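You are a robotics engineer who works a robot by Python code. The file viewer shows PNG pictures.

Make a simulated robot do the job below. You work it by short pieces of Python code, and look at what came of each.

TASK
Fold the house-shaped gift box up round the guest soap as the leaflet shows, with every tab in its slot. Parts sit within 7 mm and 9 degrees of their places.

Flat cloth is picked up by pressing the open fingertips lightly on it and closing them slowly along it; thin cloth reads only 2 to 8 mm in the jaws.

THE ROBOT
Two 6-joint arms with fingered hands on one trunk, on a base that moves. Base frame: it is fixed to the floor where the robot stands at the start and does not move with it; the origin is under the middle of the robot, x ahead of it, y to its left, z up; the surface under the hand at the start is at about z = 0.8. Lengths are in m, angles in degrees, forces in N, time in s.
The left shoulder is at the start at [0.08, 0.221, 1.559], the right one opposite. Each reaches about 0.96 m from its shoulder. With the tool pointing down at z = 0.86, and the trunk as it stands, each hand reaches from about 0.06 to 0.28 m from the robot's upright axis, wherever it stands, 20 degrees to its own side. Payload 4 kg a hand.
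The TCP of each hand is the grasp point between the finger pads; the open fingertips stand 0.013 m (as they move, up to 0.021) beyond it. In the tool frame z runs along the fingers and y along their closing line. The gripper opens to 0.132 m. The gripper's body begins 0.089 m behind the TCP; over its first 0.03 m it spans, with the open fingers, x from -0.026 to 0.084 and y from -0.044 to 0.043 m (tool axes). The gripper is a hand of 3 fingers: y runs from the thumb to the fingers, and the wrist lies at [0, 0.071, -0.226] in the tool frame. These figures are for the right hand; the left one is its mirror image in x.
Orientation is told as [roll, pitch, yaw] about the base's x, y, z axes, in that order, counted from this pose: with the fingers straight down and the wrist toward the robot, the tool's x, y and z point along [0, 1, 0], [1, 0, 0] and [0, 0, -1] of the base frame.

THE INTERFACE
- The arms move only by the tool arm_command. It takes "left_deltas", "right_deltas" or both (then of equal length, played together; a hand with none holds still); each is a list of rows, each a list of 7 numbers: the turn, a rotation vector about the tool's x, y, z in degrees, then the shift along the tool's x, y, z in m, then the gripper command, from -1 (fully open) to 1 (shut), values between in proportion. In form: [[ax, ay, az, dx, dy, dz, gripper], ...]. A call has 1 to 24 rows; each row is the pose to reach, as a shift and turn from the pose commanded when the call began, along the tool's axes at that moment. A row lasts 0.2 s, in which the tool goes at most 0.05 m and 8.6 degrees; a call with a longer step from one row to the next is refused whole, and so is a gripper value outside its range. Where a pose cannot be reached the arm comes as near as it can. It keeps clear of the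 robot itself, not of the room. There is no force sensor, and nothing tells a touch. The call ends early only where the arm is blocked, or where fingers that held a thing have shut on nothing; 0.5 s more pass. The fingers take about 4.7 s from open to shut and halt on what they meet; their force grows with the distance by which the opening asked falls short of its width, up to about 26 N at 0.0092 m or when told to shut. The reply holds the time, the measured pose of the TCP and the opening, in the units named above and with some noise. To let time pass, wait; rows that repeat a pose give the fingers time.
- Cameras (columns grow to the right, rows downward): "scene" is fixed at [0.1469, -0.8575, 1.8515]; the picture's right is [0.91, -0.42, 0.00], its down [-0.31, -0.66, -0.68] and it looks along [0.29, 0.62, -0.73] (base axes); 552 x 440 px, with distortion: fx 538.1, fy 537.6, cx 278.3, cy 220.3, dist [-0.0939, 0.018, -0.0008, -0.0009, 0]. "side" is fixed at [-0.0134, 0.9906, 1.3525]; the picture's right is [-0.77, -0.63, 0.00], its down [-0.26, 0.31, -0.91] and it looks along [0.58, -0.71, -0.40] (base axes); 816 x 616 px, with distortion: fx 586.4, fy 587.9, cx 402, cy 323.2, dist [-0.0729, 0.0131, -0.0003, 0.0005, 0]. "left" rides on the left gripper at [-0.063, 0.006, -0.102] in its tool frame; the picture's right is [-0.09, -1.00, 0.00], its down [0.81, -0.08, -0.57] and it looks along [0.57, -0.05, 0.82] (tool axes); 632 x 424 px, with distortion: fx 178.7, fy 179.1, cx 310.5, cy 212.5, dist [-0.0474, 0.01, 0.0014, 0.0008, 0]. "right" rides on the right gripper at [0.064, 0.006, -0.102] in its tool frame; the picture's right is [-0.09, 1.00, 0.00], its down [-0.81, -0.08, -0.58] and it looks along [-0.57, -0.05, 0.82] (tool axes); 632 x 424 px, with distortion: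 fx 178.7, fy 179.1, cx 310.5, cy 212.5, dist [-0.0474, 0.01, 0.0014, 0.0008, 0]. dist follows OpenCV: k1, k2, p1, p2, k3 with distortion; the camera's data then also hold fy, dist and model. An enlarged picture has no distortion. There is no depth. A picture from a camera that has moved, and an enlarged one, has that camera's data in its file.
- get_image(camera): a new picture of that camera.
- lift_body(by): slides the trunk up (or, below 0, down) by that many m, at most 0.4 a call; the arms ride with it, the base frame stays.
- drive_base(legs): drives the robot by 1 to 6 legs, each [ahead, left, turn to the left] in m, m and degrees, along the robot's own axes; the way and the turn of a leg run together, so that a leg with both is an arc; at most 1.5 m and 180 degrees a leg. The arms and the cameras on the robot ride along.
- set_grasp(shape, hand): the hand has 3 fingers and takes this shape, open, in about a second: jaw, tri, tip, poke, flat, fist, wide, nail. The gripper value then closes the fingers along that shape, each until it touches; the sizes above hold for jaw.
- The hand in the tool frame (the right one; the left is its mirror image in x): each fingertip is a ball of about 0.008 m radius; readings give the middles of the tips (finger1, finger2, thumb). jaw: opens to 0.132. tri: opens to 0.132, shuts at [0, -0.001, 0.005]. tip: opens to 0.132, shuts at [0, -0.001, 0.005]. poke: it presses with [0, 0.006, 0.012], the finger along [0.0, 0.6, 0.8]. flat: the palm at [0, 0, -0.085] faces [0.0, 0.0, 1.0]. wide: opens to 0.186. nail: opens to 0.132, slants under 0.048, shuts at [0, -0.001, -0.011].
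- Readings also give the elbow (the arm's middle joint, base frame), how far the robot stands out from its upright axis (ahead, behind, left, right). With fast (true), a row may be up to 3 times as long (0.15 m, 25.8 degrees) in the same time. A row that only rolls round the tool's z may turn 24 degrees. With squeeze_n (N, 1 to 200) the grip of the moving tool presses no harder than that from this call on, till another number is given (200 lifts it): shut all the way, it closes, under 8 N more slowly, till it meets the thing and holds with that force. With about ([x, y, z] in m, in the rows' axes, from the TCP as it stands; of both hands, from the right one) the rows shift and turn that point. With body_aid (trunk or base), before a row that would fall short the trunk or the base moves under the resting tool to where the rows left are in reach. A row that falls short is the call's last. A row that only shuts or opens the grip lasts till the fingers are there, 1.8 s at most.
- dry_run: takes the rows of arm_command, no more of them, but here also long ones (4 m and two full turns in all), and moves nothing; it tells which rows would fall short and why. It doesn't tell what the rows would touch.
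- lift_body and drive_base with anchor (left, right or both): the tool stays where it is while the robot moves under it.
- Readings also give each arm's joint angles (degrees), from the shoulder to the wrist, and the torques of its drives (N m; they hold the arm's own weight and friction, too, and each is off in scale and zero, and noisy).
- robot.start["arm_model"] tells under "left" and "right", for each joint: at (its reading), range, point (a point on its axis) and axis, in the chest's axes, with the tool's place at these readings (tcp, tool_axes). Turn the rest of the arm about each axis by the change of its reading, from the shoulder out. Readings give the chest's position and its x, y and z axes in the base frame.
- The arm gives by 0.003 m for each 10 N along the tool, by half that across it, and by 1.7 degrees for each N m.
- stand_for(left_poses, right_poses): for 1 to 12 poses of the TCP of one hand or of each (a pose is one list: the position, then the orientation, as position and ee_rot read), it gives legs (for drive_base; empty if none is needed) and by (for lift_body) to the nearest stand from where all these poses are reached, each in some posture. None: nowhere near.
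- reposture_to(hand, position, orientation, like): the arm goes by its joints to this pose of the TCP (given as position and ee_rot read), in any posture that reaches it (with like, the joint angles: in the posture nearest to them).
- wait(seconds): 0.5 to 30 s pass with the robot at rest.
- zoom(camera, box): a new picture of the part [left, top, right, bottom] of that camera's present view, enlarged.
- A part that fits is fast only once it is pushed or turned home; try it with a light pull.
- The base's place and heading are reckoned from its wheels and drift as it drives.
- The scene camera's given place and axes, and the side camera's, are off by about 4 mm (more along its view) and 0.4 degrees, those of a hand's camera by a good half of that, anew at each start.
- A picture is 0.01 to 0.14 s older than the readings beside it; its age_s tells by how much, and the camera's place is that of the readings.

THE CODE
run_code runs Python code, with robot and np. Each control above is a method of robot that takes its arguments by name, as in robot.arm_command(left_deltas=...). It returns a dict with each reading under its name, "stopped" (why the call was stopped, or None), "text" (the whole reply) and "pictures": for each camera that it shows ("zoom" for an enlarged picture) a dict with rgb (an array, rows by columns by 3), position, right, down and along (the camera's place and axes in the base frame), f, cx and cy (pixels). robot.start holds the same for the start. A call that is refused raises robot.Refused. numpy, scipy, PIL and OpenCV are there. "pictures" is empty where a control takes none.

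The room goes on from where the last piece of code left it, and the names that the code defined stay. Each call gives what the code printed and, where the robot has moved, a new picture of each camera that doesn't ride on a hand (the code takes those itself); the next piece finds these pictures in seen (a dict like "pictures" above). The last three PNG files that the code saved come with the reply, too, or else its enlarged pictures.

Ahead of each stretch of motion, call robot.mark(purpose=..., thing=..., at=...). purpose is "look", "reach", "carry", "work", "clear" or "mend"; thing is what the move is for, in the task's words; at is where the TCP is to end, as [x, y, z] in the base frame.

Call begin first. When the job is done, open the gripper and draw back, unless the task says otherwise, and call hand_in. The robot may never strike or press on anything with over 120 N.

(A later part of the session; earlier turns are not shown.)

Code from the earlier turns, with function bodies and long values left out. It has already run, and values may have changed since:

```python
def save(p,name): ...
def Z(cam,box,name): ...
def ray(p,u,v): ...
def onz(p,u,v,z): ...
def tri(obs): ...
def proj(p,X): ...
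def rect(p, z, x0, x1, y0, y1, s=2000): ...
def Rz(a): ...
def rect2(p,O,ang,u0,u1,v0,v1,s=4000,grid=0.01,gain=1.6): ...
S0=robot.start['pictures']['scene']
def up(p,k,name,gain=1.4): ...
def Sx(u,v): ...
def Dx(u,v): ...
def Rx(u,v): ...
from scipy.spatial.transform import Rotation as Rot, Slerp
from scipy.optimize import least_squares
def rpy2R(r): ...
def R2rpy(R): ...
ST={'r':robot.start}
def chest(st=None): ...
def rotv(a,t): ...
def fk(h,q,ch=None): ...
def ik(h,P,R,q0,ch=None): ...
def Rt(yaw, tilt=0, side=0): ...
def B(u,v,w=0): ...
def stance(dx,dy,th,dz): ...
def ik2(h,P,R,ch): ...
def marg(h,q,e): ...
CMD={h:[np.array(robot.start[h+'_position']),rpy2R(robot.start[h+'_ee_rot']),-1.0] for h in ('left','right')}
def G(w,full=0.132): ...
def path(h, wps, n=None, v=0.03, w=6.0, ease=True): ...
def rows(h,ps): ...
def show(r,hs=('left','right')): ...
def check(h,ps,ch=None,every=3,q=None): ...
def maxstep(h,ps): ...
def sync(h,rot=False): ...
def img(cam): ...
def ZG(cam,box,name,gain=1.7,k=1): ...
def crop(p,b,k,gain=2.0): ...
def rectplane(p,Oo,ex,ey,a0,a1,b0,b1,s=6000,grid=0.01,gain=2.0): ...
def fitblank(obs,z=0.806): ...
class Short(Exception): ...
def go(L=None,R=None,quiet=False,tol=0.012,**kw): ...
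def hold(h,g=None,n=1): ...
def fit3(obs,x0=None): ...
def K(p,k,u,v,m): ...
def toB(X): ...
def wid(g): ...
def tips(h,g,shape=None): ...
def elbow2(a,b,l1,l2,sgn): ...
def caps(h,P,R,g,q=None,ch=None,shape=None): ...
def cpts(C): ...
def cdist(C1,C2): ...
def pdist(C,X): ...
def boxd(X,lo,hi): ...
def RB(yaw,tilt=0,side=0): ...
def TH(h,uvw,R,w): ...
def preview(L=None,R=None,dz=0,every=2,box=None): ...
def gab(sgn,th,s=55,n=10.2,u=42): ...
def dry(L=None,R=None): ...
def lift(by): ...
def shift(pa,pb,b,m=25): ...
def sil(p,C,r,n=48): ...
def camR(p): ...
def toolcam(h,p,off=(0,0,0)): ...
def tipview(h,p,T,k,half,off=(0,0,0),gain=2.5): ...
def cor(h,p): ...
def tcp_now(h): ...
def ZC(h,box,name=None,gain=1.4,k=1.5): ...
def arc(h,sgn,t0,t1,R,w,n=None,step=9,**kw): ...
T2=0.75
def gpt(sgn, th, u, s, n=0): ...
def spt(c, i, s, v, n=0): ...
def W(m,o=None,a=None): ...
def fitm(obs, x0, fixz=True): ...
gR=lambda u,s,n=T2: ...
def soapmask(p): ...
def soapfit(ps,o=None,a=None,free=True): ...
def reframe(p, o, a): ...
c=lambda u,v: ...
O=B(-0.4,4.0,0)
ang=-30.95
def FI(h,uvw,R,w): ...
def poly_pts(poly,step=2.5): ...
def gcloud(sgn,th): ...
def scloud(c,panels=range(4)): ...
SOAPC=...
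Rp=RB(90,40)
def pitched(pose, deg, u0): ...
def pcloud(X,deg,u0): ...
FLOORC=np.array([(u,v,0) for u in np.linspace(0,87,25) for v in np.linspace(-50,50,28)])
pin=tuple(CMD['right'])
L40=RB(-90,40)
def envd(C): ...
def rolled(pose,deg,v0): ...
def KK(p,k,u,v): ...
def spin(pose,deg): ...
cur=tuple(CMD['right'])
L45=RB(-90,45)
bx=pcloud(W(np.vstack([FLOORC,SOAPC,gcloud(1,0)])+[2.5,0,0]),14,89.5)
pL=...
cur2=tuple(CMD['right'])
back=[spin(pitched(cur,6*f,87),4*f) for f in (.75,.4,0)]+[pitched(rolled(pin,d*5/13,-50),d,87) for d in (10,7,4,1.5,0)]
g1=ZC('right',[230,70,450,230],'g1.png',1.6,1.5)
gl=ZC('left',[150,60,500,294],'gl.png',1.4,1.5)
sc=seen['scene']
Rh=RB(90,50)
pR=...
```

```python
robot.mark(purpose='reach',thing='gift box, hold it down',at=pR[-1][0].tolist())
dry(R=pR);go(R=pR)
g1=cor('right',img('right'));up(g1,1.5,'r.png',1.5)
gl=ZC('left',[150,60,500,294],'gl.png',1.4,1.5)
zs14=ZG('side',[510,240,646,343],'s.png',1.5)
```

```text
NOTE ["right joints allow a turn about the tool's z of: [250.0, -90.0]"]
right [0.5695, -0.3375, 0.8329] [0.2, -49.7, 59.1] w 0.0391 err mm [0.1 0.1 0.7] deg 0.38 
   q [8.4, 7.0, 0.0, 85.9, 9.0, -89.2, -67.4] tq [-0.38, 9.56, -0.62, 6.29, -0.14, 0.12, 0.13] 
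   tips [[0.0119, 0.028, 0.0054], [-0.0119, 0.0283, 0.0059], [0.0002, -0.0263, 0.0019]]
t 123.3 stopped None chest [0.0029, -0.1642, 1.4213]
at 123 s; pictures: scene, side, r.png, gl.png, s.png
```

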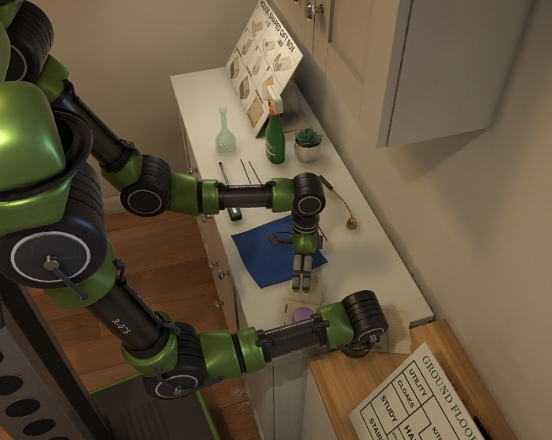

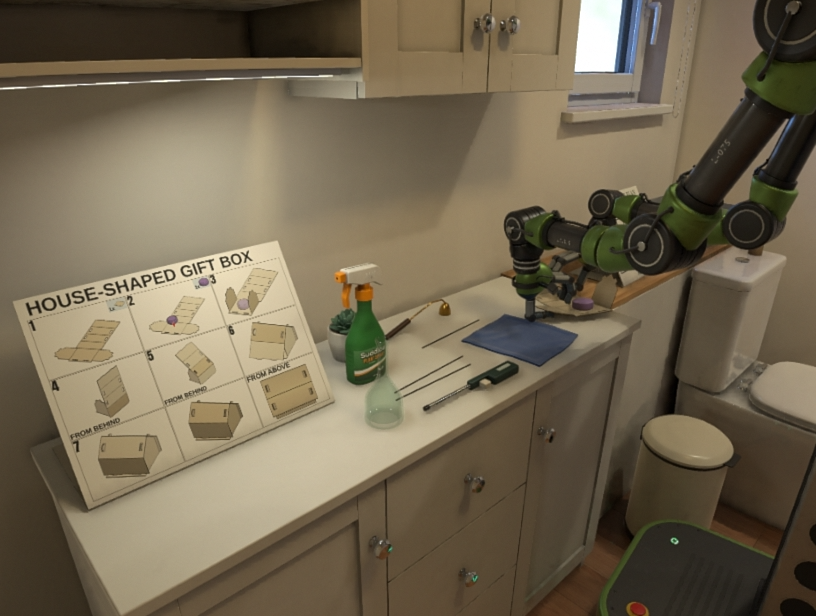

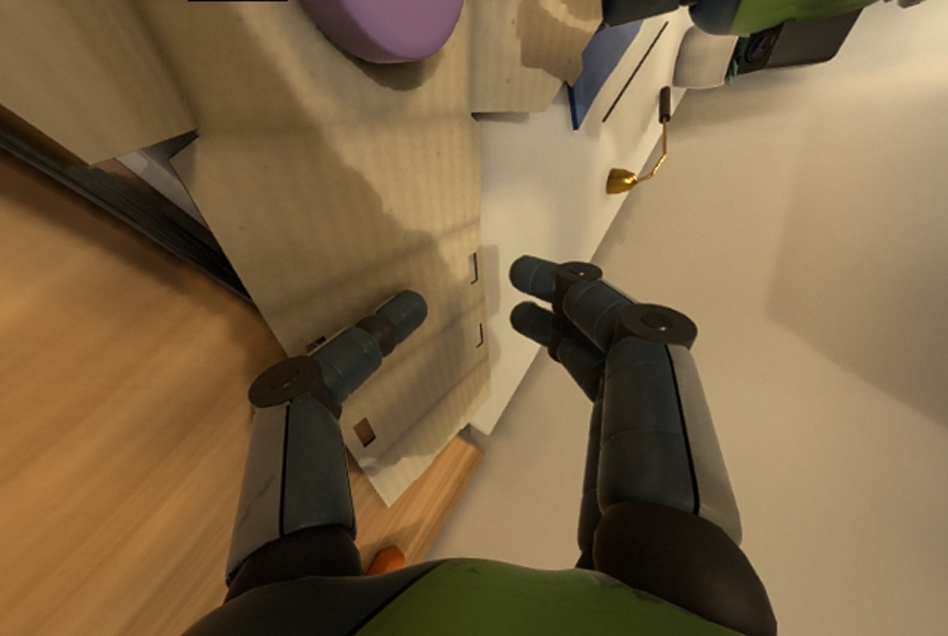

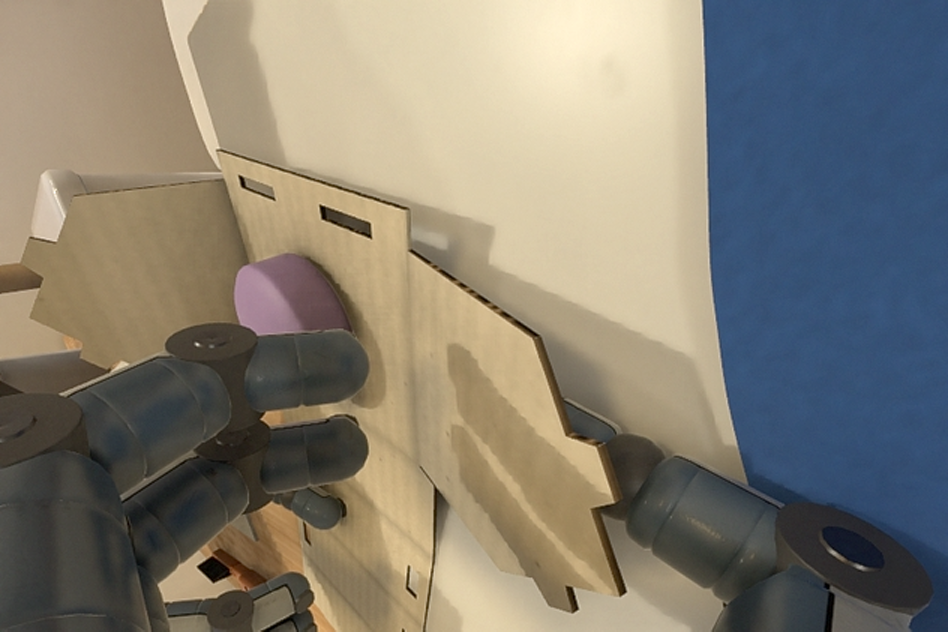

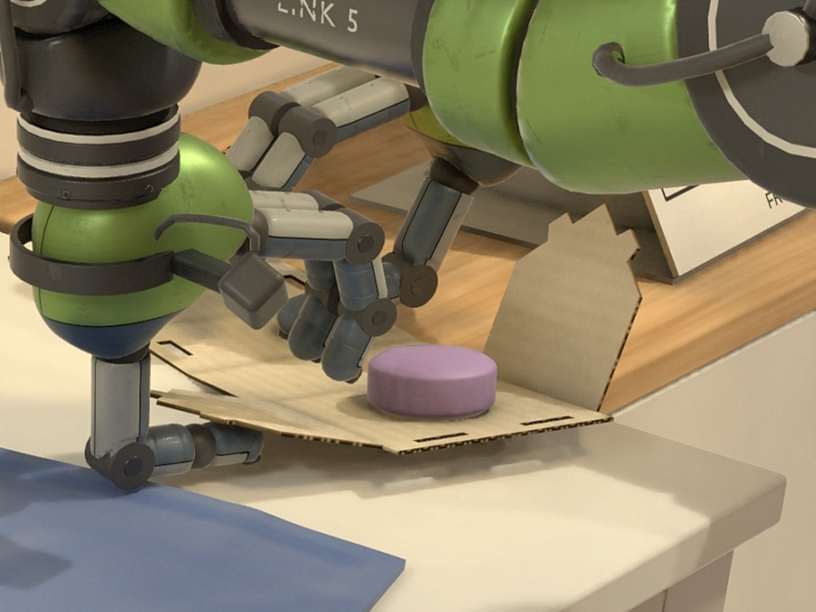

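```python
def W6(m,x): return O+(np.array(m)@Rot.from_euler('xyz',x[3:6],degrees=True).as_matrix().T+x[:3])@Rz(ang).T/1000
def fit6(obs,x0):
    def f(x): return np.concatenate([proj(p,W6(m(x[6:]) if callable(m) else list(m)+[0]*(3-len(m)),x))[0]-[u,v] for p,u,v,m in obs])
    s=least_squares(f,np.r_[np.zeros(6),x0]);print('dO',s.x[:3].round(1),'roll,pitch,yaw',s.x[3:6].round(1),'par',s.x[6:].round(1),'res',np.abs(s.fun).max().round(1));return s.x
gL=lambda u,s,n=T2,i=1:(lambda x:gpt(1,x[i],u,s,n))
x=fit6([K(gl,1.5,406,210,(0,50)),K(gl,1.5,217,151,(0,-50)),K(gl,1.5,420,467,(86,50)),K(gl,1.5,535,337,gL(9.2,48.5,-T2)),K(gl,1.5,617,597,gL(47.5,80.5,-T2)),K(gl,1.5,501,571,gL(85.8,48.5,-T2)),K(gl,1.5,566,435,gL(23,60,-T2)),K(gl,1.5,74,196,gR(9.2,48.5,-T2)),K(gl,1.5,30,317,gR(47.5,80.5,-T2)),K(gl,1.5,56,242,gR(23,60,-T2))],[80,10])
x=fit6([(zs14,*uv,m) for uv,m in zip([(398,451),(612,417),(605,205),(638,296),(520,255),(282,433),(226,392)],[(0,50),(0,-50),gR(47.5,80.5,-T2),gR(9.2,48.5,-T2),gR(85.8,48.5,-T2),gL(9.2,48.5,-T2)])],[80,10])
```

```text
dO [ 2.3  2.5 16.6] roll,pitch,yaw [-0.5  8.   0.4] par [67.4 15.2] res 1.4
dO [ 15.2 -11.2  15.8] roll,pitch,yaw [-0.9  6.2 -1.2] par [69.6 13.9] res 2.4
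at 123 s; pictures: none, as the robot has not moved
```

```python
pR=path('right',[TH('right',(158,-11,22),Rh,0.04),TH('right',(122,-21,21),Rh,0.04),TH('right',(119,-22,4.5),Rh,0.04)],n=9)
preview(R=pR,every=4,box=W(gcloud(-1,62)))
preview([TH('left',gab(1,t),L45,0.03) for t in (90,120,137)],[pR[-1]]*3,every=1,box=W(np.vstack([gcloud(1,t) for t in (100,110,120,130,140)])+[2,2,0]))
robot.mark(purpose='reach',thing='gift box, hold it down',at=pR[-1][0].tolist())
dry(R=pR);go(R=pR)
gl=ZC('left',[150,60,500,294],'gl.png',1.4,1.5)
zs14=ZG('side',[510,240,646,343],'s.png',1.5)
```

```text
0 L[  67.    5.  -89. -100.] e0 R[ 86.   9. -90. -67.] e0 LR(82, fingm, fing) L((7.5), thumb, counter) R((1.2), thumb, counter) sign52 boxL((113.7), fing) boxR((34.8), cam)
4 L[  67.    5.  -89. -100.] e0 R[ 94.   9. -93. -66.] e0 LR(59, fingm, fing) L((7.5), thumb, counter) R((14.1), thumb, counter) sign75 boxL((113.7), fing) boxR((36.4), thumbp)
8 L[  67.    5.  -89. -100.] e0 R[ 94.   9. -90. -66.] e0 LR(53, fingm, fing) L((7.5), thumb, counter) R((-3.0), thumb, counter) sign79 boxL((113.7), fing) boxR((18.2), cam)
0 L[ 76.   5. -96. -95.] e0 R[ 94.   9. -90. -66.] e0 LR(40, fingm, fingp) L((47.5), thumb, counter) R((-3.0), thumb, counter) sign79 boxL((5.4), fing) boxR((14.2), fing)
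1 L[ 76.   5. -96. -92.] e0 R[ 94.   9. -90. -66.] e0 LR(33, fingm, fingp) L((45.2), thumb, counter) R((-3.0), thumb, counter) sign79 boxL((-7.6), thumb) boxR((14.2), fing)
2 L[ 75.   5. -94. -91.] e0 R[ 94.   9. -90. -66.] e0 LR(32, fingm, fingp) L((37.5), thumb, counter) R((-3.0), thumb, counter) sign79 boxL((-7.9), thumb) boxR((14.2), fing)
NOTE ["right joints allow a turn about the tool's z of: [250.0, -90.0]"]
right [0.5285, -0.3275, 0.832] [0.2, -49.7, 59.1] w 0.0379 err mm [ 0.4 -0.7  0.3] deg 0.38 
   q [7.8, 0.6, 0.0, 93.5, 9.0, -90.2, -66.6] tq [-0.63, 6.42, -0.81, 5.77, -0.11, -0.32, -0.01] 
   tips [[0.0119, 0.028, 0.0054], [-0.0119, 0.0283, 0.0059], [0.0002, -0.0263, 0.0019]]
t 125.8 stopped None chest [0.0026, -0.1643, 1.4213]
at 126 s; pictures: scene, side, gl.png, s.png
```

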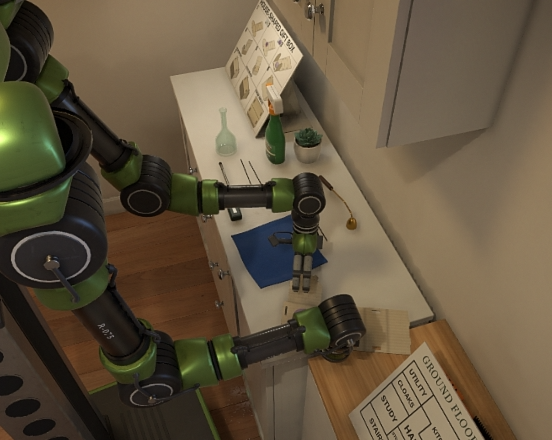

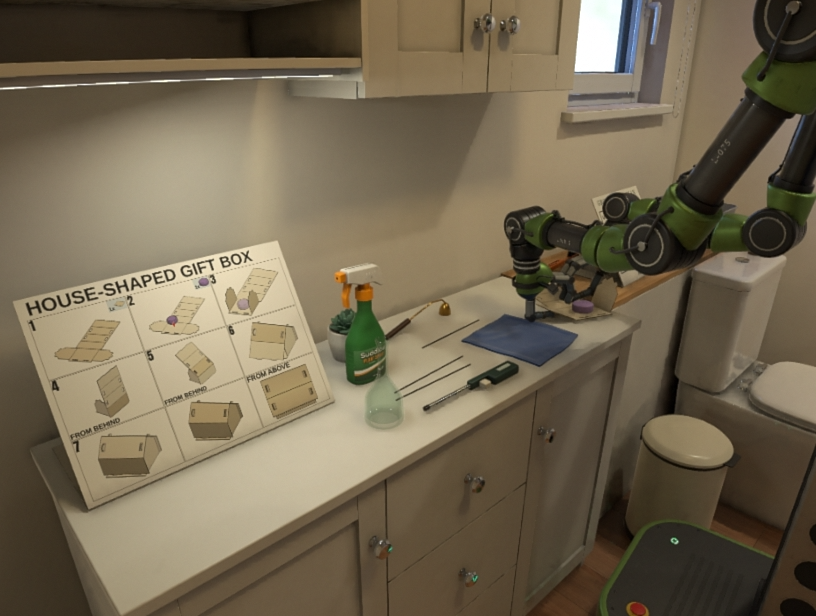

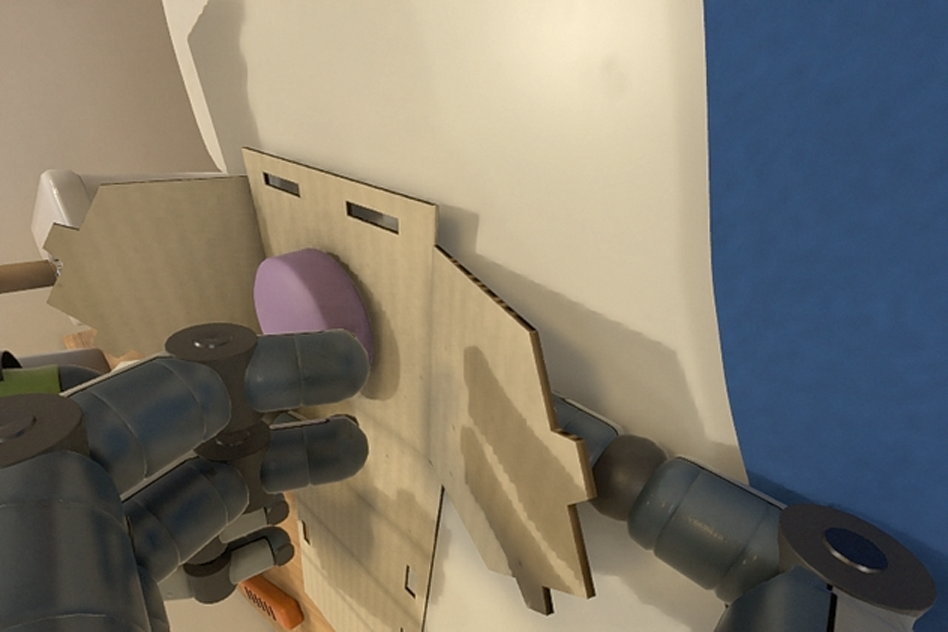

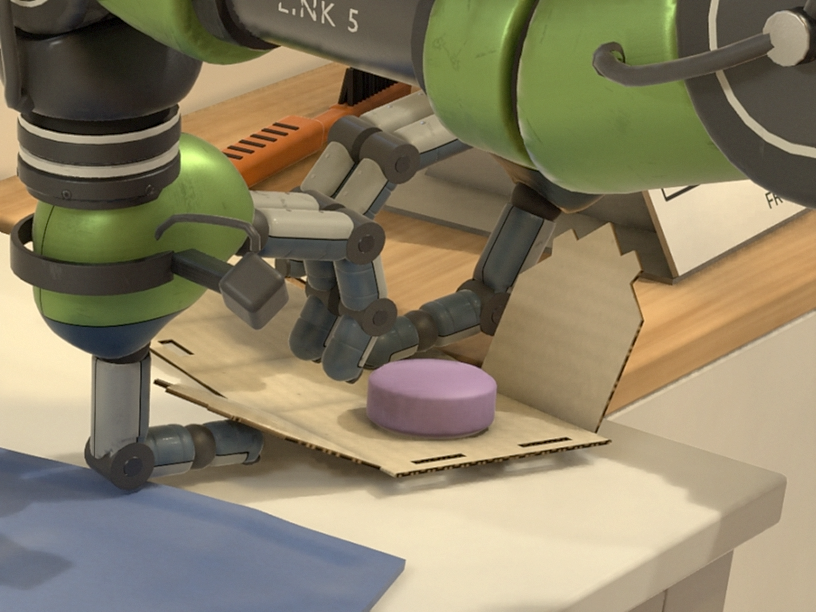

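```python
x=fit6([K(gl,1.5,435,206,(0,50)),K(gl,1.5,243,148,(0,-50)),K(gl,1.5,430,461,(86,50)),K(gl,1.5,530,332,gL(9.2,48.5,-T2)),K(gl,1.5,587,599,gL(47.5,80.5,-T2)),K(gl,1.5,491,566,gL(85.8,48.5,-T2)),K(gl,1.5,551,431,gL(23,60,-T2)),K(gl,1.5,101,183,gR(9.2,48.5,-T2)),K(gl,1.5,47,303,gR(47.5,80.5,-T2)),K(gl,1.5,79,229,gR(23,60,-T2))],[80,10])
def resync(h,f=1.0):
    e=(tcp_now(h)+np.array(ST['r'][h+'_position']))/2-CMD[h][0];CMD[h][0]=CMD[h][0]+f*e;print('resync',h,(e*1000).round(1))
resync('left',0.7)
O=B(x[0]-0.4,x[1],0);ang+=x[5];L45=RB(-90,45)
print(toB(CMD['left'][0]+L45@tips('left',G(.03))[0]))
wps=[TH('left',gab(1,t,s=np.interp(t,[30,90,136],[48,48,52]),u=np.interp(t,[30,70],[42,48])),L45,0.03) for t in np.linspace(36,136,21)]
pL=path('left',wps,n=15)
pR=[(CMD['right'][0]-[0,0,.0025],CMD['right'][1],CMD['right'][2])]*15
robot.mark(purpose='work',thing='gift box left gable',at=pL[-1][0].tolist())
dry(pL,pR);go(pL,pR)
gl=ZC('left',[200,40,500,294],'gl.png',1.4,1.5)
zs15=ZG('side',[510,240,646,343],'s.png',1.5)
```

```text
dO [1.5 2.7 7.6] roll,pitch,yaw [-0.3  5.7 -0.2] par [68.4 23.3] res 2.1
resync left [-1.9  0.5 -1.7]
[39.4431 95.0281 13.8002]
NOTE ["left joints allow a turn about the tool's z of: [70.0, -50.0]", "right joints allow a turn about the tool's z of: [260.0, -90.0]"]
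left [0.4704, -0.2866, 0.8563] [0.1, -45.3, -121.0] w 0.0297 err mm [0.7 1.6 1.4] deg 0.36 
   q [-29.5, 20.8, 0.0, 72.5, 5.3, -93.3, -91.3] tq [0.69, 11.11, -0.86, 6.38, 0.11, -0.02, 0.0] 
   tips [[-0.0126, 0.0239, -0.0103], [0.0118, 0.0249, -0.0099], [0.0007, -0.0234, -0.0121]]
right [0.5296, -0.3258, 0.8351] [0.0, -49.8, 59.4] w 0.0396 err mm [1.5 1.  5.9] deg 0.4 
   q [7.8, 0.7, 0.0, 93.6, 9.0, -90.3, -66.6] tq [1.16, 0.96, -1.15, 0.99, -2.42, -0.93, 0.11] 
   tips [[0.0119, 0.028, 0.0054], [-0.0119, 0.0283, 0.0059], [0.0001, -0.0283, 0.0036]]
t 129.5 stopped None chest [0.0013, -0.1629, 1.4217]
at 129 s; pictures: scene, side, gl.png, s.png
```

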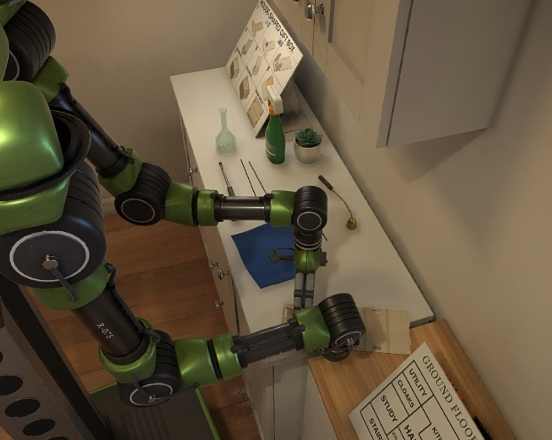

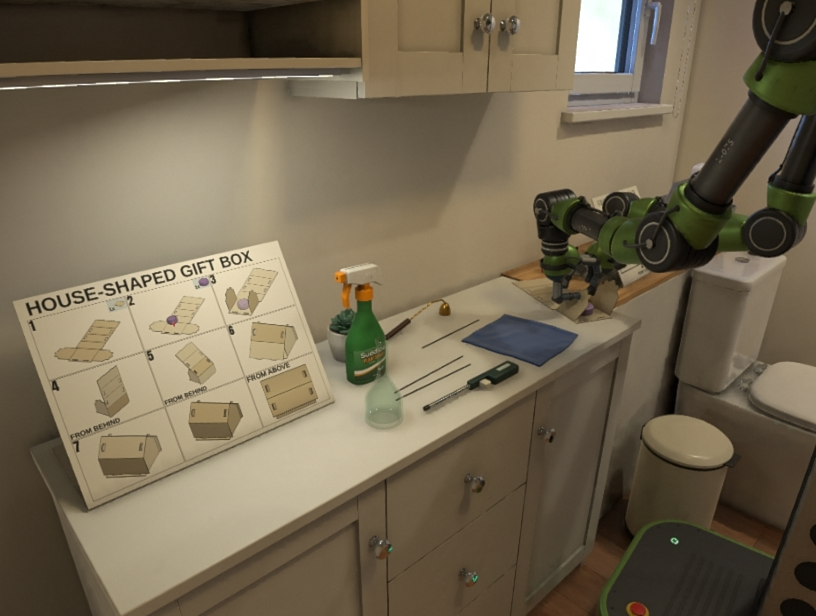

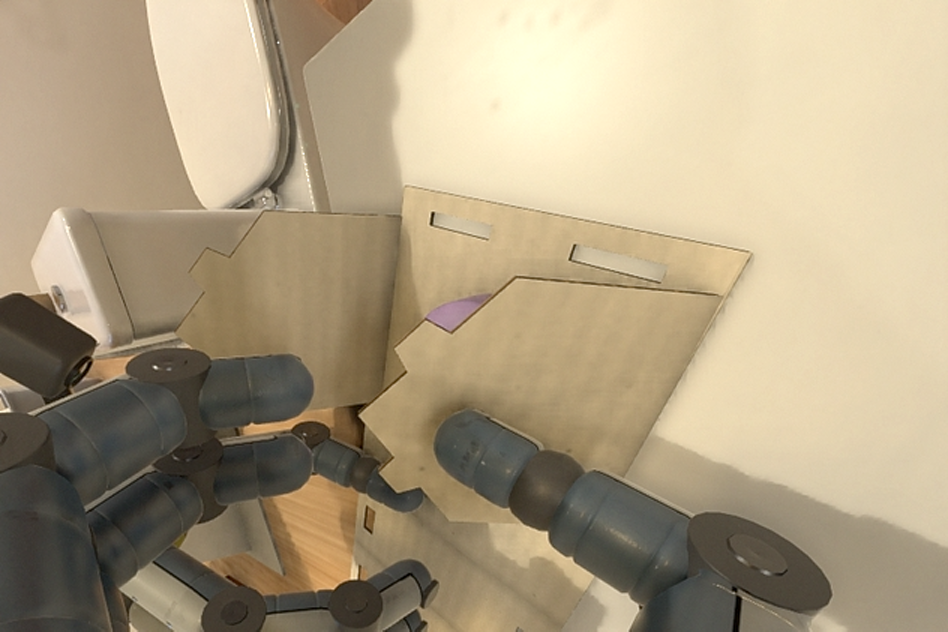

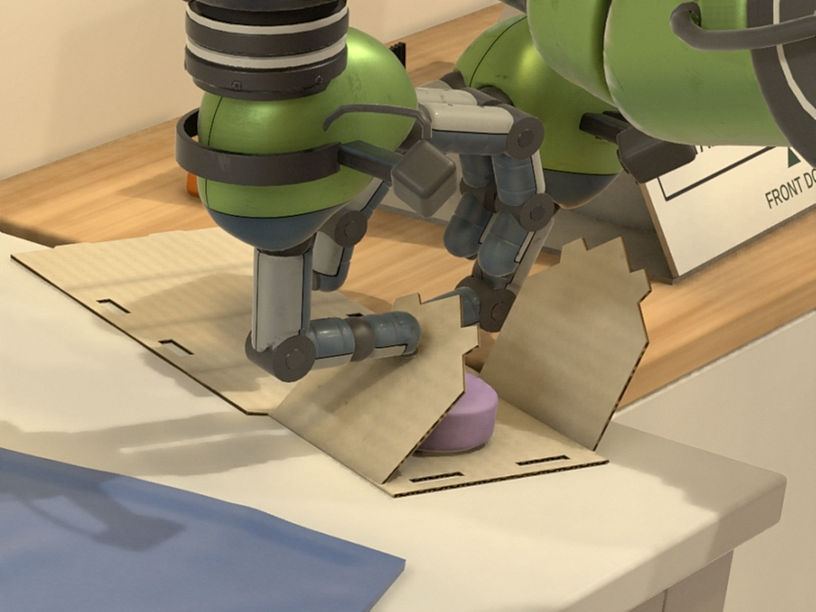

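```python
x=fitm([K(gl,1.5,750,252,(0,50)),K(gl,1.5,405,186,(0,-50)),K(gl,1.5,517,278,gL(9.2,48.5)),K(gl,1.5,452,333,gL(23,60)),K(gl,1.5,360,416,gL(47.5,80.5)),K(gl,1.5,449,521,gL(85.8,48.5)),K(gl,1.5,264,211,gR(9.2,48.5,-T2)),K(gl,1.5,177,333,gR(47.5,80.5,-T2))],[70,130])
O=x[:3]/1000;O[2]=0.8028;ang=(ang+x[3])/2
ST['r']=robot.wait(seconds=2.5)
Lp=RB(-90,10,35)
cL=B(*gpt(1,80,46,50))
pinL=(cL-Lp@np.array([0,0,-0.011]),Lp,1.0)
pL=path('left',[TH('left',gab(1,112,s=52,u=48),RB(-90,38,8),0.03),TH('left',gab(1,90,s=51,u=47),RB(-90,24,22),0.03),TH('left',gab(1,72,s=50,u=46),Lp,0.026),pinL],n=18)
pL+=[pL[-1]]
pR=path('right',[(CMD['right'][0]+[0,0,.003],None,None)],n=len(pL))
preview(pL,pR,every=2,box=W(gcloud(1,80)))
```

```text
dO [ 0.6 -2.1  0.4] ang -30.8 par [ 67.4 133.8] res 1.3
0 L[ 73.   5. -93. -91.] e0 R[ 93.   9. -90. -67.] e0 LR(25, fingm, fingp) L((36.8), thumb, counter) R((-5.5), thumb, counter) sign79 boxL((-6.8), thumb) boxR((38.6), fing)
2 L[ 79.   1. -93. -88.] e0 R[ 93.   9. -90. -67.] e0 LR(26, fingm, fingp) L((42.4), thumb, counter) R((-5.3), thumb, counter) sign79 boxL((-6.9), thumb) boxR((38.6), fing)
4 L[ 86.  -7. -89. -82.] e0 R[ 93.   9. -90. -67.] e0 LR(28, fing, fingm) L((45.4), thumb, counter) R((-4.9), thumb, counter) sign79 boxL((-7.3), thumb) boxR((38.7), fing)
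6 L[ 91. -16. -85. -76.] e0 R[ 93.   9. -90. -67.] e0 LR(30, fing, fingm) L((44.0), thumb, counter) R((-4.5), thumb, counter) sign79 boxL((-7.5), thumb) boxR((38.8), fing)
8 L[ 92. -27. -79. -68.] e0 R[ 93.   9. -90. -67.] e0 LR(33, fing, fingm) L((40.1), thumb, counter) R((-4.1), thumb, counter) sign79 boxL((0.5), thumb) boxR((38.8), fing)
10 L[ 92. -38. -74. -59.] e0 R[ 93.   9. -90. -67.] e0 LR(35, fing, fing) L((36.8), fing, counter) R((-3.7), thumb, counter) sign79 boxL((8.0), thumb) boxR((38.9), fing)
12 L[ 92. -38. -74. -59.] e0 R[ 93.   9. -90. -67.] e0 LR(39, fing, fing) L((35.9), fing, counter) R((-3.3), thumb, counter) sign79 boxL((6.3), thumb) boxR((39.0), fing)
14 L[ 92. -38. -74. -60.] e0 R[ 93.   9. -90. -66.] e0 LR(42, fingm, fingm) L((35.5), fing, counter) R((-2.9), thumb, counter) sign79 boxL((3.3), thumb) boxR((39.0), fing)
16 L[ 93. -38. -74. -60.] e0 R[ 93.   9. -90. -66.] e0 LR(43, fingm, fingm) L((35.6), fing, counter) R((-2.6), thumb, counter) sign79 boxL((0.9), thumb) boxR((39.1), fing)
18 L[ 93. -38. -74. -60.] e0 R[ 93.   9. -90. -66.] e0 LR(44, fingm, fingm) L((35.6), fing, counter) R((-2.5), thumb, counter) sign79 boxL((0.5), thumb) boxR((39.1), fing)
at 132 s; pictures: scene, side
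```

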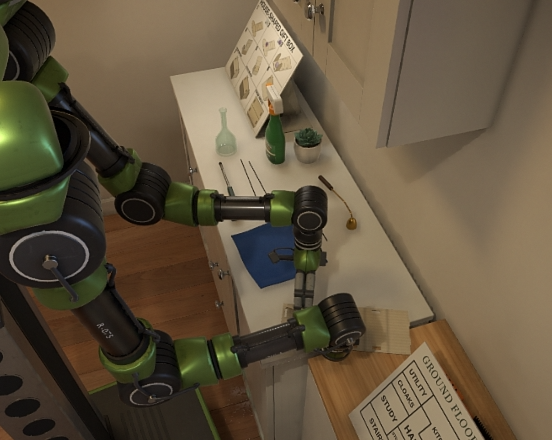

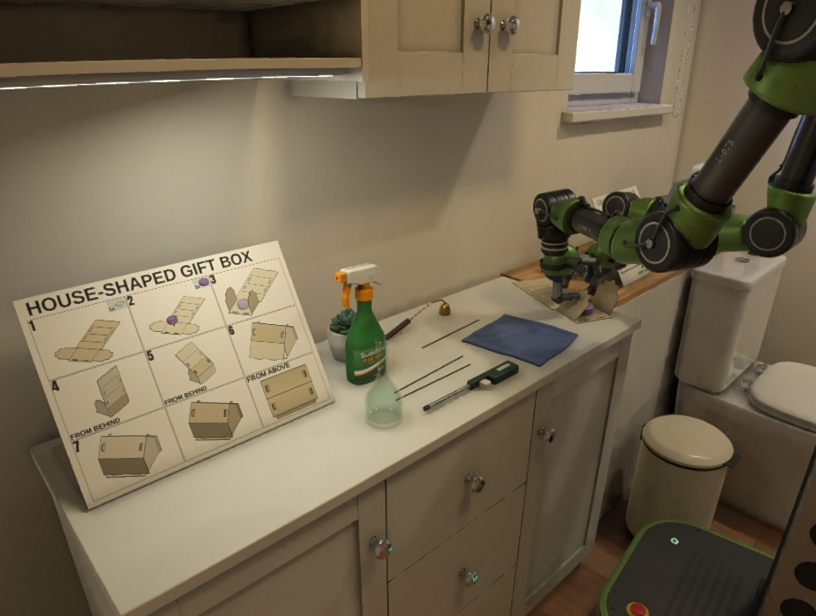

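```python
robot.mark(purpose='reach',thing='gift box left gable',at=pinL[0].tolist())
dry(pL,pR);go(pL,pR,squeeze_n=18)
gl=ZC('left',[170,60,470,294],'gl.png',1.4,1.5)
zs15=ZG('side',[510,240,646,343],'s.png',1.5)
```

```text
NOTE ["left joints allow a turn about the tool's z of: [80.0, -250.0]", "right joints allow a turn about the tool's z of: [250.0, -90.0]"]
left [0.506, -0.238, 0.8425] [35.1, -10.3, -121.2] w 0.0008 err mm [0.5 0.1 0.1] deg 0.39 
   q [-41.4, 1.8, 0.0, 92.6, -38.0, -73.4, -59.8] tq [0.64, 6.5, -1.56, 6.07, -0.67, 0.37, 0.15] 
   tips [[-0.0121, 0.0073, -0.0114], [0.0125, 0.007, -0.0125], [0.0005, -0.0062, -0.0139]]
right [0.5302, -0.3261, 0.8375] [0.0, -49.7, 59.3] w 0.0395 err mm [2.1 0.7 5.3] deg 0.39 
   q [7.7, 0.7, 0.0, 93.8, 9.0, -90.5, -66.4] tq [0.53, 3.01, -0.93, 3.11, -1.37, -0.67, 0.11] 
   tips [[0.0119, 0.028, 0.0054], [-0.0119, 0.0283, 0.0059], [0.0006, -0.0299, 0.0037]]
t 137.2 stopped None chest [0.0023, -0.1636, 1.4212]
at 137 s; pictures: scene, side, gl.png, s.png
```

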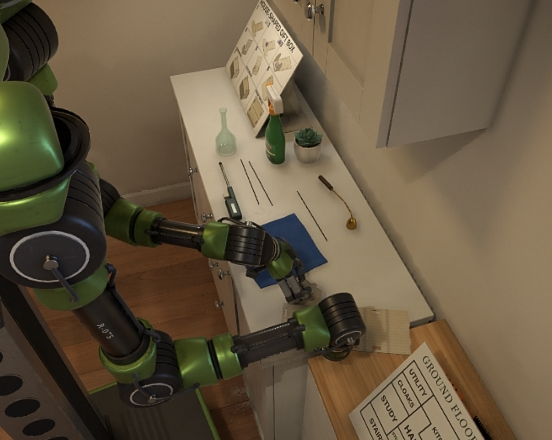

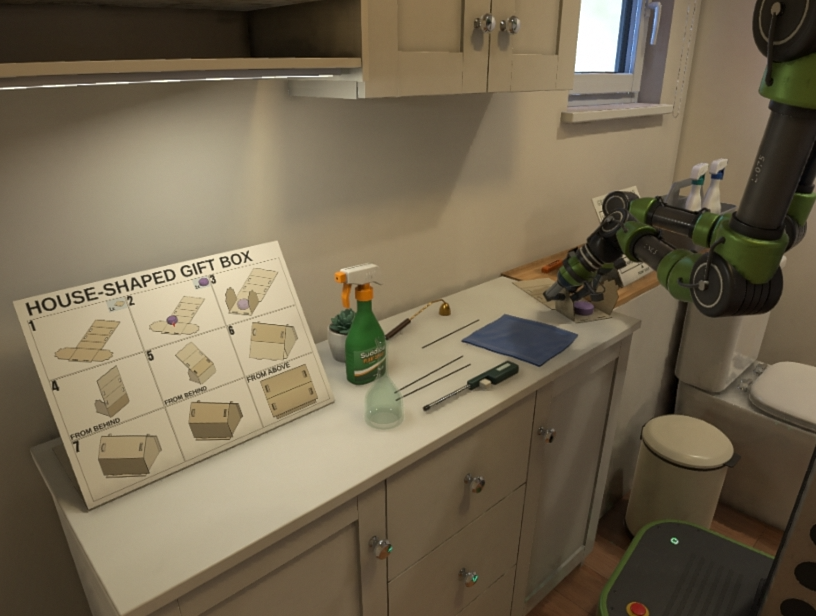

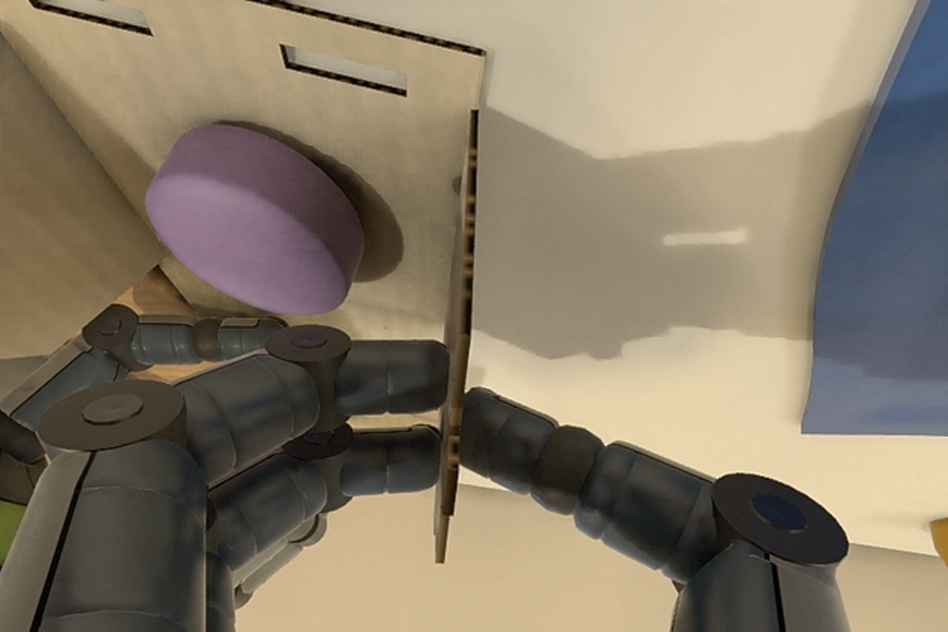

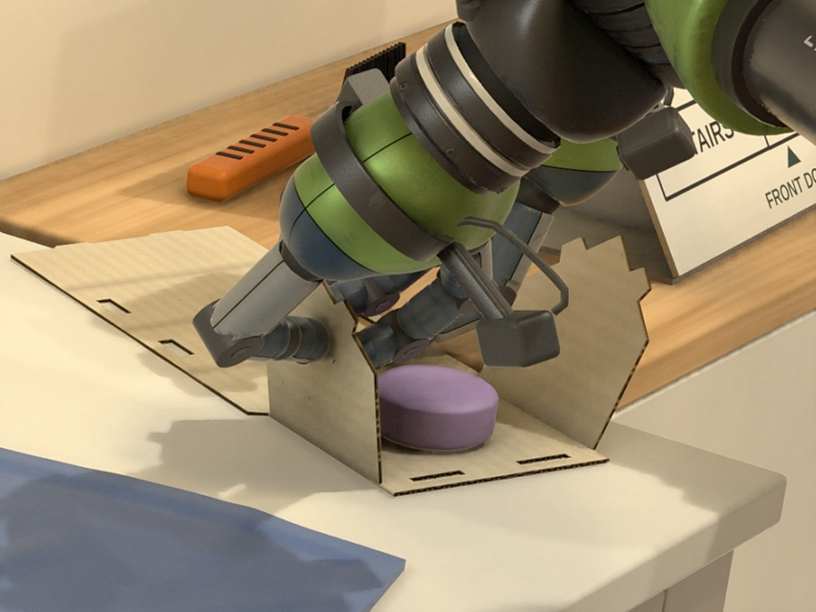

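```python
xl=fitm([K(gl,1.5,485,57,(0,50)),K(gl,1.5,406,97,(10,36.7)),K(gl,1.5,285,67,(10,13.3)),K(gl,1.5,152,36,(10,-13.3)),K(gl,1.5,33,9,(10,-36.7)),K(gl,1.5,160,265,(85.8,-49.5))],[])
xs=fitm([(zs15,*uv,m) for uv,m in zip([(393,493),(608,459),(617,238),(645,344),(523,281),(11,256),(245,411)],[(0,50),(0,-50),gR(47.5,80.5,-T2),gR(9.2,48.5,-T2),gR(85.8,48.5,-T2),(289,57.6),(91,57.6)])],[80])
print(soapfit([reframe(gl,xl[:3]/1000,xl[3])],free=False))
Rk=RB(80,52)
pR=path('right',[TH('right',(122,-26,20),Rh,0.04),(B(158,-75,38),Rk,None)],n=8)
preview(R=pR,every=2,box=W(gcloud(-1,67)))
robot.mark(purpose='reach',thing='gift box back wall and roof',at=B(160,-45,12).tolist())
dry(R=pR);go(R=pR)
r=robot.set_grasp(shape='poke',hand='right');ST['r']=r;show(r,['right']);CMD['right'][2]=-1.0
g1=cor('right',img('right'));up(g1,1.5,'r.png',1.5)
zs16=ZG('side',[540,220,676,323],'s.png',1.5)
```

```text
dO [-0.2  1.5  1.8] ang -30.82 par [] res 5.3
dO [ 3.3 -3.7  2.8] ang -31.14 par [67.7] res 2.9
(array([49.1, -0.9]), np.float64(17.1))
0 L[ 93. -38. -74. -60.] e0 R[ 94.   9. -91. -66.] e0 LR(44, fingm, fing) L((35.6), fing, counter) R((2.8), thumb, counter) sign79 boxL((77.4), fingp) boxR((21.9), cam)
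2 L[ 93. -38. -74. -60.] e0 R[ 96.   9. -92. -66.] e0 LR(53, fingm, fing) L((35.6), fing, counter) R((12.3), thumb, counter) sign70 boxL((77.4), fingp) boxR((29.9), thumb)
4 L[ 93. -38. -74. -60.] e0 R[ 96.  10. -91. -66.] e0 LR(75, fingm, fing) L((35.6), fing, counter) R((11.2), thumb, ledge) sign52 boxL((77.4), fingp) boxR((40.4), cam)
6 L[ 93. -38. -74. -60.] e0 R[ 95.  11. -90. -67.] e0 LR(107, fingm, fing) L((35.6), fing, counter) R((6.7), thumb, ledge) sign28 boxL((77.4), fingp) boxR((57.5), fing)
7 L[ 93. -38. -74. -60.] e0 R[ 95.  11. -90. -67.] e0 LR(113, fingm, fing) L((35.6), fing, counter) R((5.6), thumb, ledge) sign24 boxL((77.4), fingp) boxR((58.9), fing)
NOTE ["right joints allow a turn about the tool's z of: [260.0, -90.0]"]
right [0.5295, -0.4048, 0.84] [0.1, -52.0, 49.2] w 0.0398 err mm [ 1.3  0.9 -0.8] deg 0.25 
   q [18.9, -0.5, 0.0, 95.0, 11.1, -89.9, -67.6] tq [0.71, 8.42, -1.1, 7.94, 0.23, -0.06, 0.05] 
   tips [[0.0119, 0.028, 0.0054], [-0.0119, 0.0283, 0.0059], [0.0006, -0.0299, 0.0037]]
t 139.3 stopped None chest [0.0028, -0.1647, 1.4212]
right [0.5294, -0.405, 0.8399] [0.2, -51.9, 49.0] w 0.0 err mm [ 1.2  0.7 -0.9] deg 0.2 
   q [18.9, -0.5, 0.0, 95.0, 11.1, -89.9, -67.5] tq [0.26, 7.96, -1.15, 8.26, 0.29, 0.05, 0.06] 
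   tips [[0.0126, 0.0128, -0.0207], [-0.012, 0.013, -0.0211], [-0.0001, 0.0257, -0.0133]]
t 140.9 stopped None chest [0.0028, -0.1647, 1.4212]
at 141 s; pictures: scene, side, r.png, s.png
```

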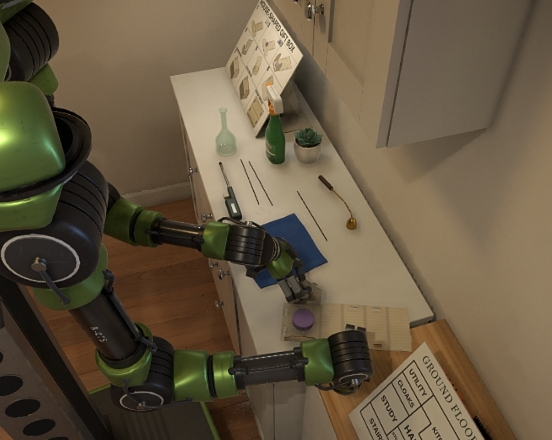

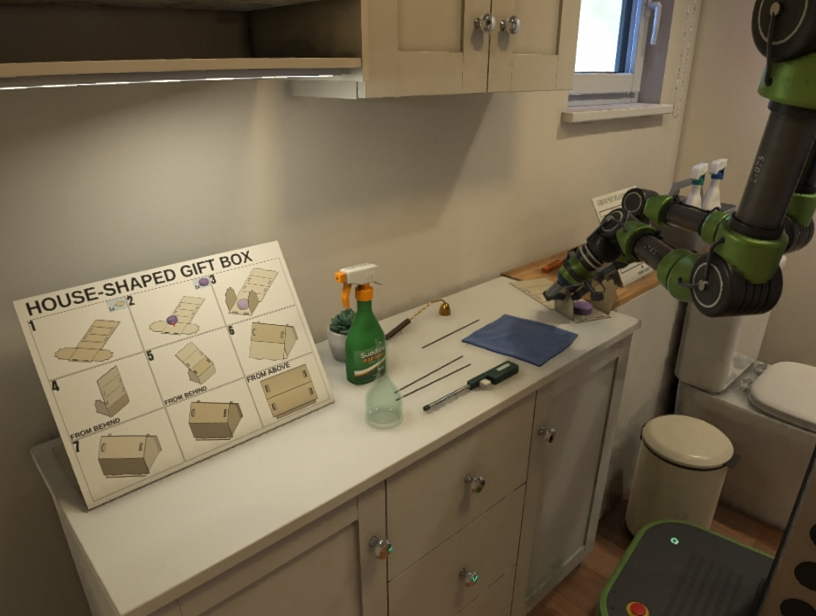

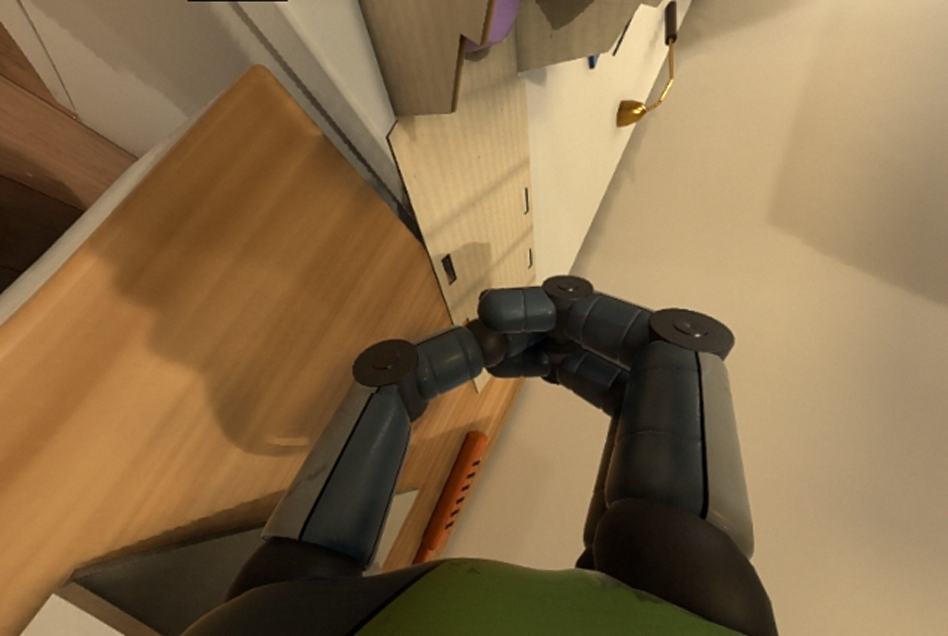

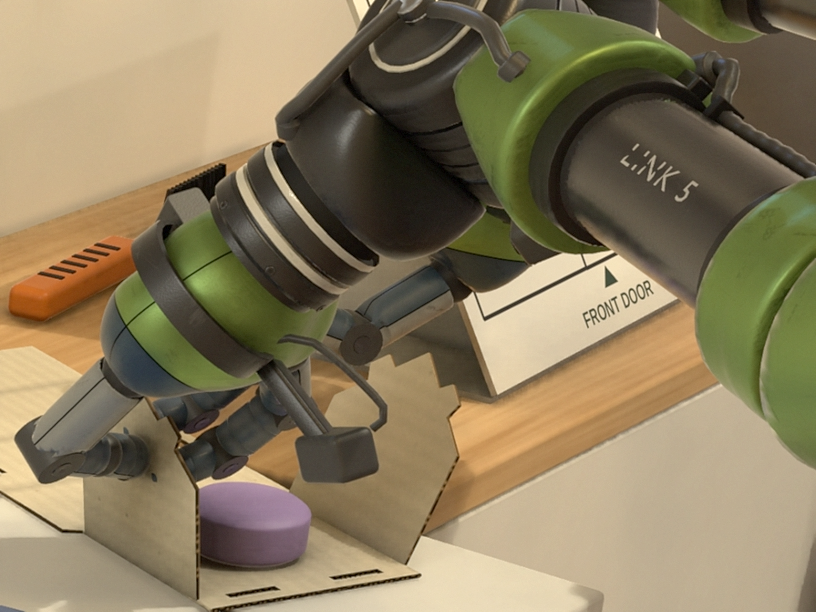

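```python
robot.mark(purpose='mend',thing='right hand shape',at=B(158,-72,78).tolist())
pR=path('right',[(B(158,-72,78),Rk,-1)],n=4)
preview(R=pR[-1:],box=W(gcloud(-1,67)))
dry(R=pR);r=go(R=pR)
if r['right_fingertips'][2][1]>0.01:
    r=robot.set_grasp(shape='jaw',hand='right');ST['r']=r;print(r['right_fingertips'])
    if r['right_fingertips'][2][1]<-0.06:
        r=robot.set_grasp(shape='poke',hand='right');ST['r']=r;show(r,['right'])
g1=cor('right',img('right'));up(g1,1.5,'r.png',1.5)
```

```text
0 L[ 93. -38. -74. -60.] e0 R[102.  11. -97. -66.] e0 LR(112, fingp, fing) L((35.6), fing, counter) R((9.3), thumb, ledge) sign40 boxL((77.4), fingp) boxR((74.1), thumb)
NOTE ["right joints allow a turn about the tool's z of: [40.0, -90.0]"]
right [0.5308, -0.4014, 0.8784] [0.2, -51.9, 49.0] w 0.0 err mm [ 1.1  1.8 -2.4] deg 0.2 
   q [18.4, -0.2, 0.0, 101.4, 11.1, -96.3, -65.7] tq [0.38, 8.69, -1.13, 8.46, 0.3, -0.03, 0.01] 
   tips [[0.0117, 0.0138, -0.0238], [-0.0121, 0.0153, -0.0231], [-0.0005, 0.0248, -0.0178]]
t 142.4 stopped None chest [0.0028, -0.1647, 1.4212]
[[0.0124, 0.074, 0.0065], [-0.0127, 0.0761, 0.0059], [-0.0006, -0.0749, 0.0053]]
right [0.5307, -0.4015, 0.8783] [0.2, -51.9, 49.0] w 0.0 err mm [ 1.   1.7 -2.5] deg 0.2 
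   q [18.4, -0.2, 0.0, 101.4, 11.1, -96.3, -65.7] tq [0.24, 8.15, -1.11, 8.46, 0.14, 0.07, 0.08] 
   tips [[0.0121, 0.0136, -0.0205], [-0.0124, 0.0147, -0.0198], [0.0003, 0.0251, -0.0142]]
t 144.9 stopped None chest [0.0028, -0.1647, 1.4212]
at 145 s; pictures: scene, side, r.png
```

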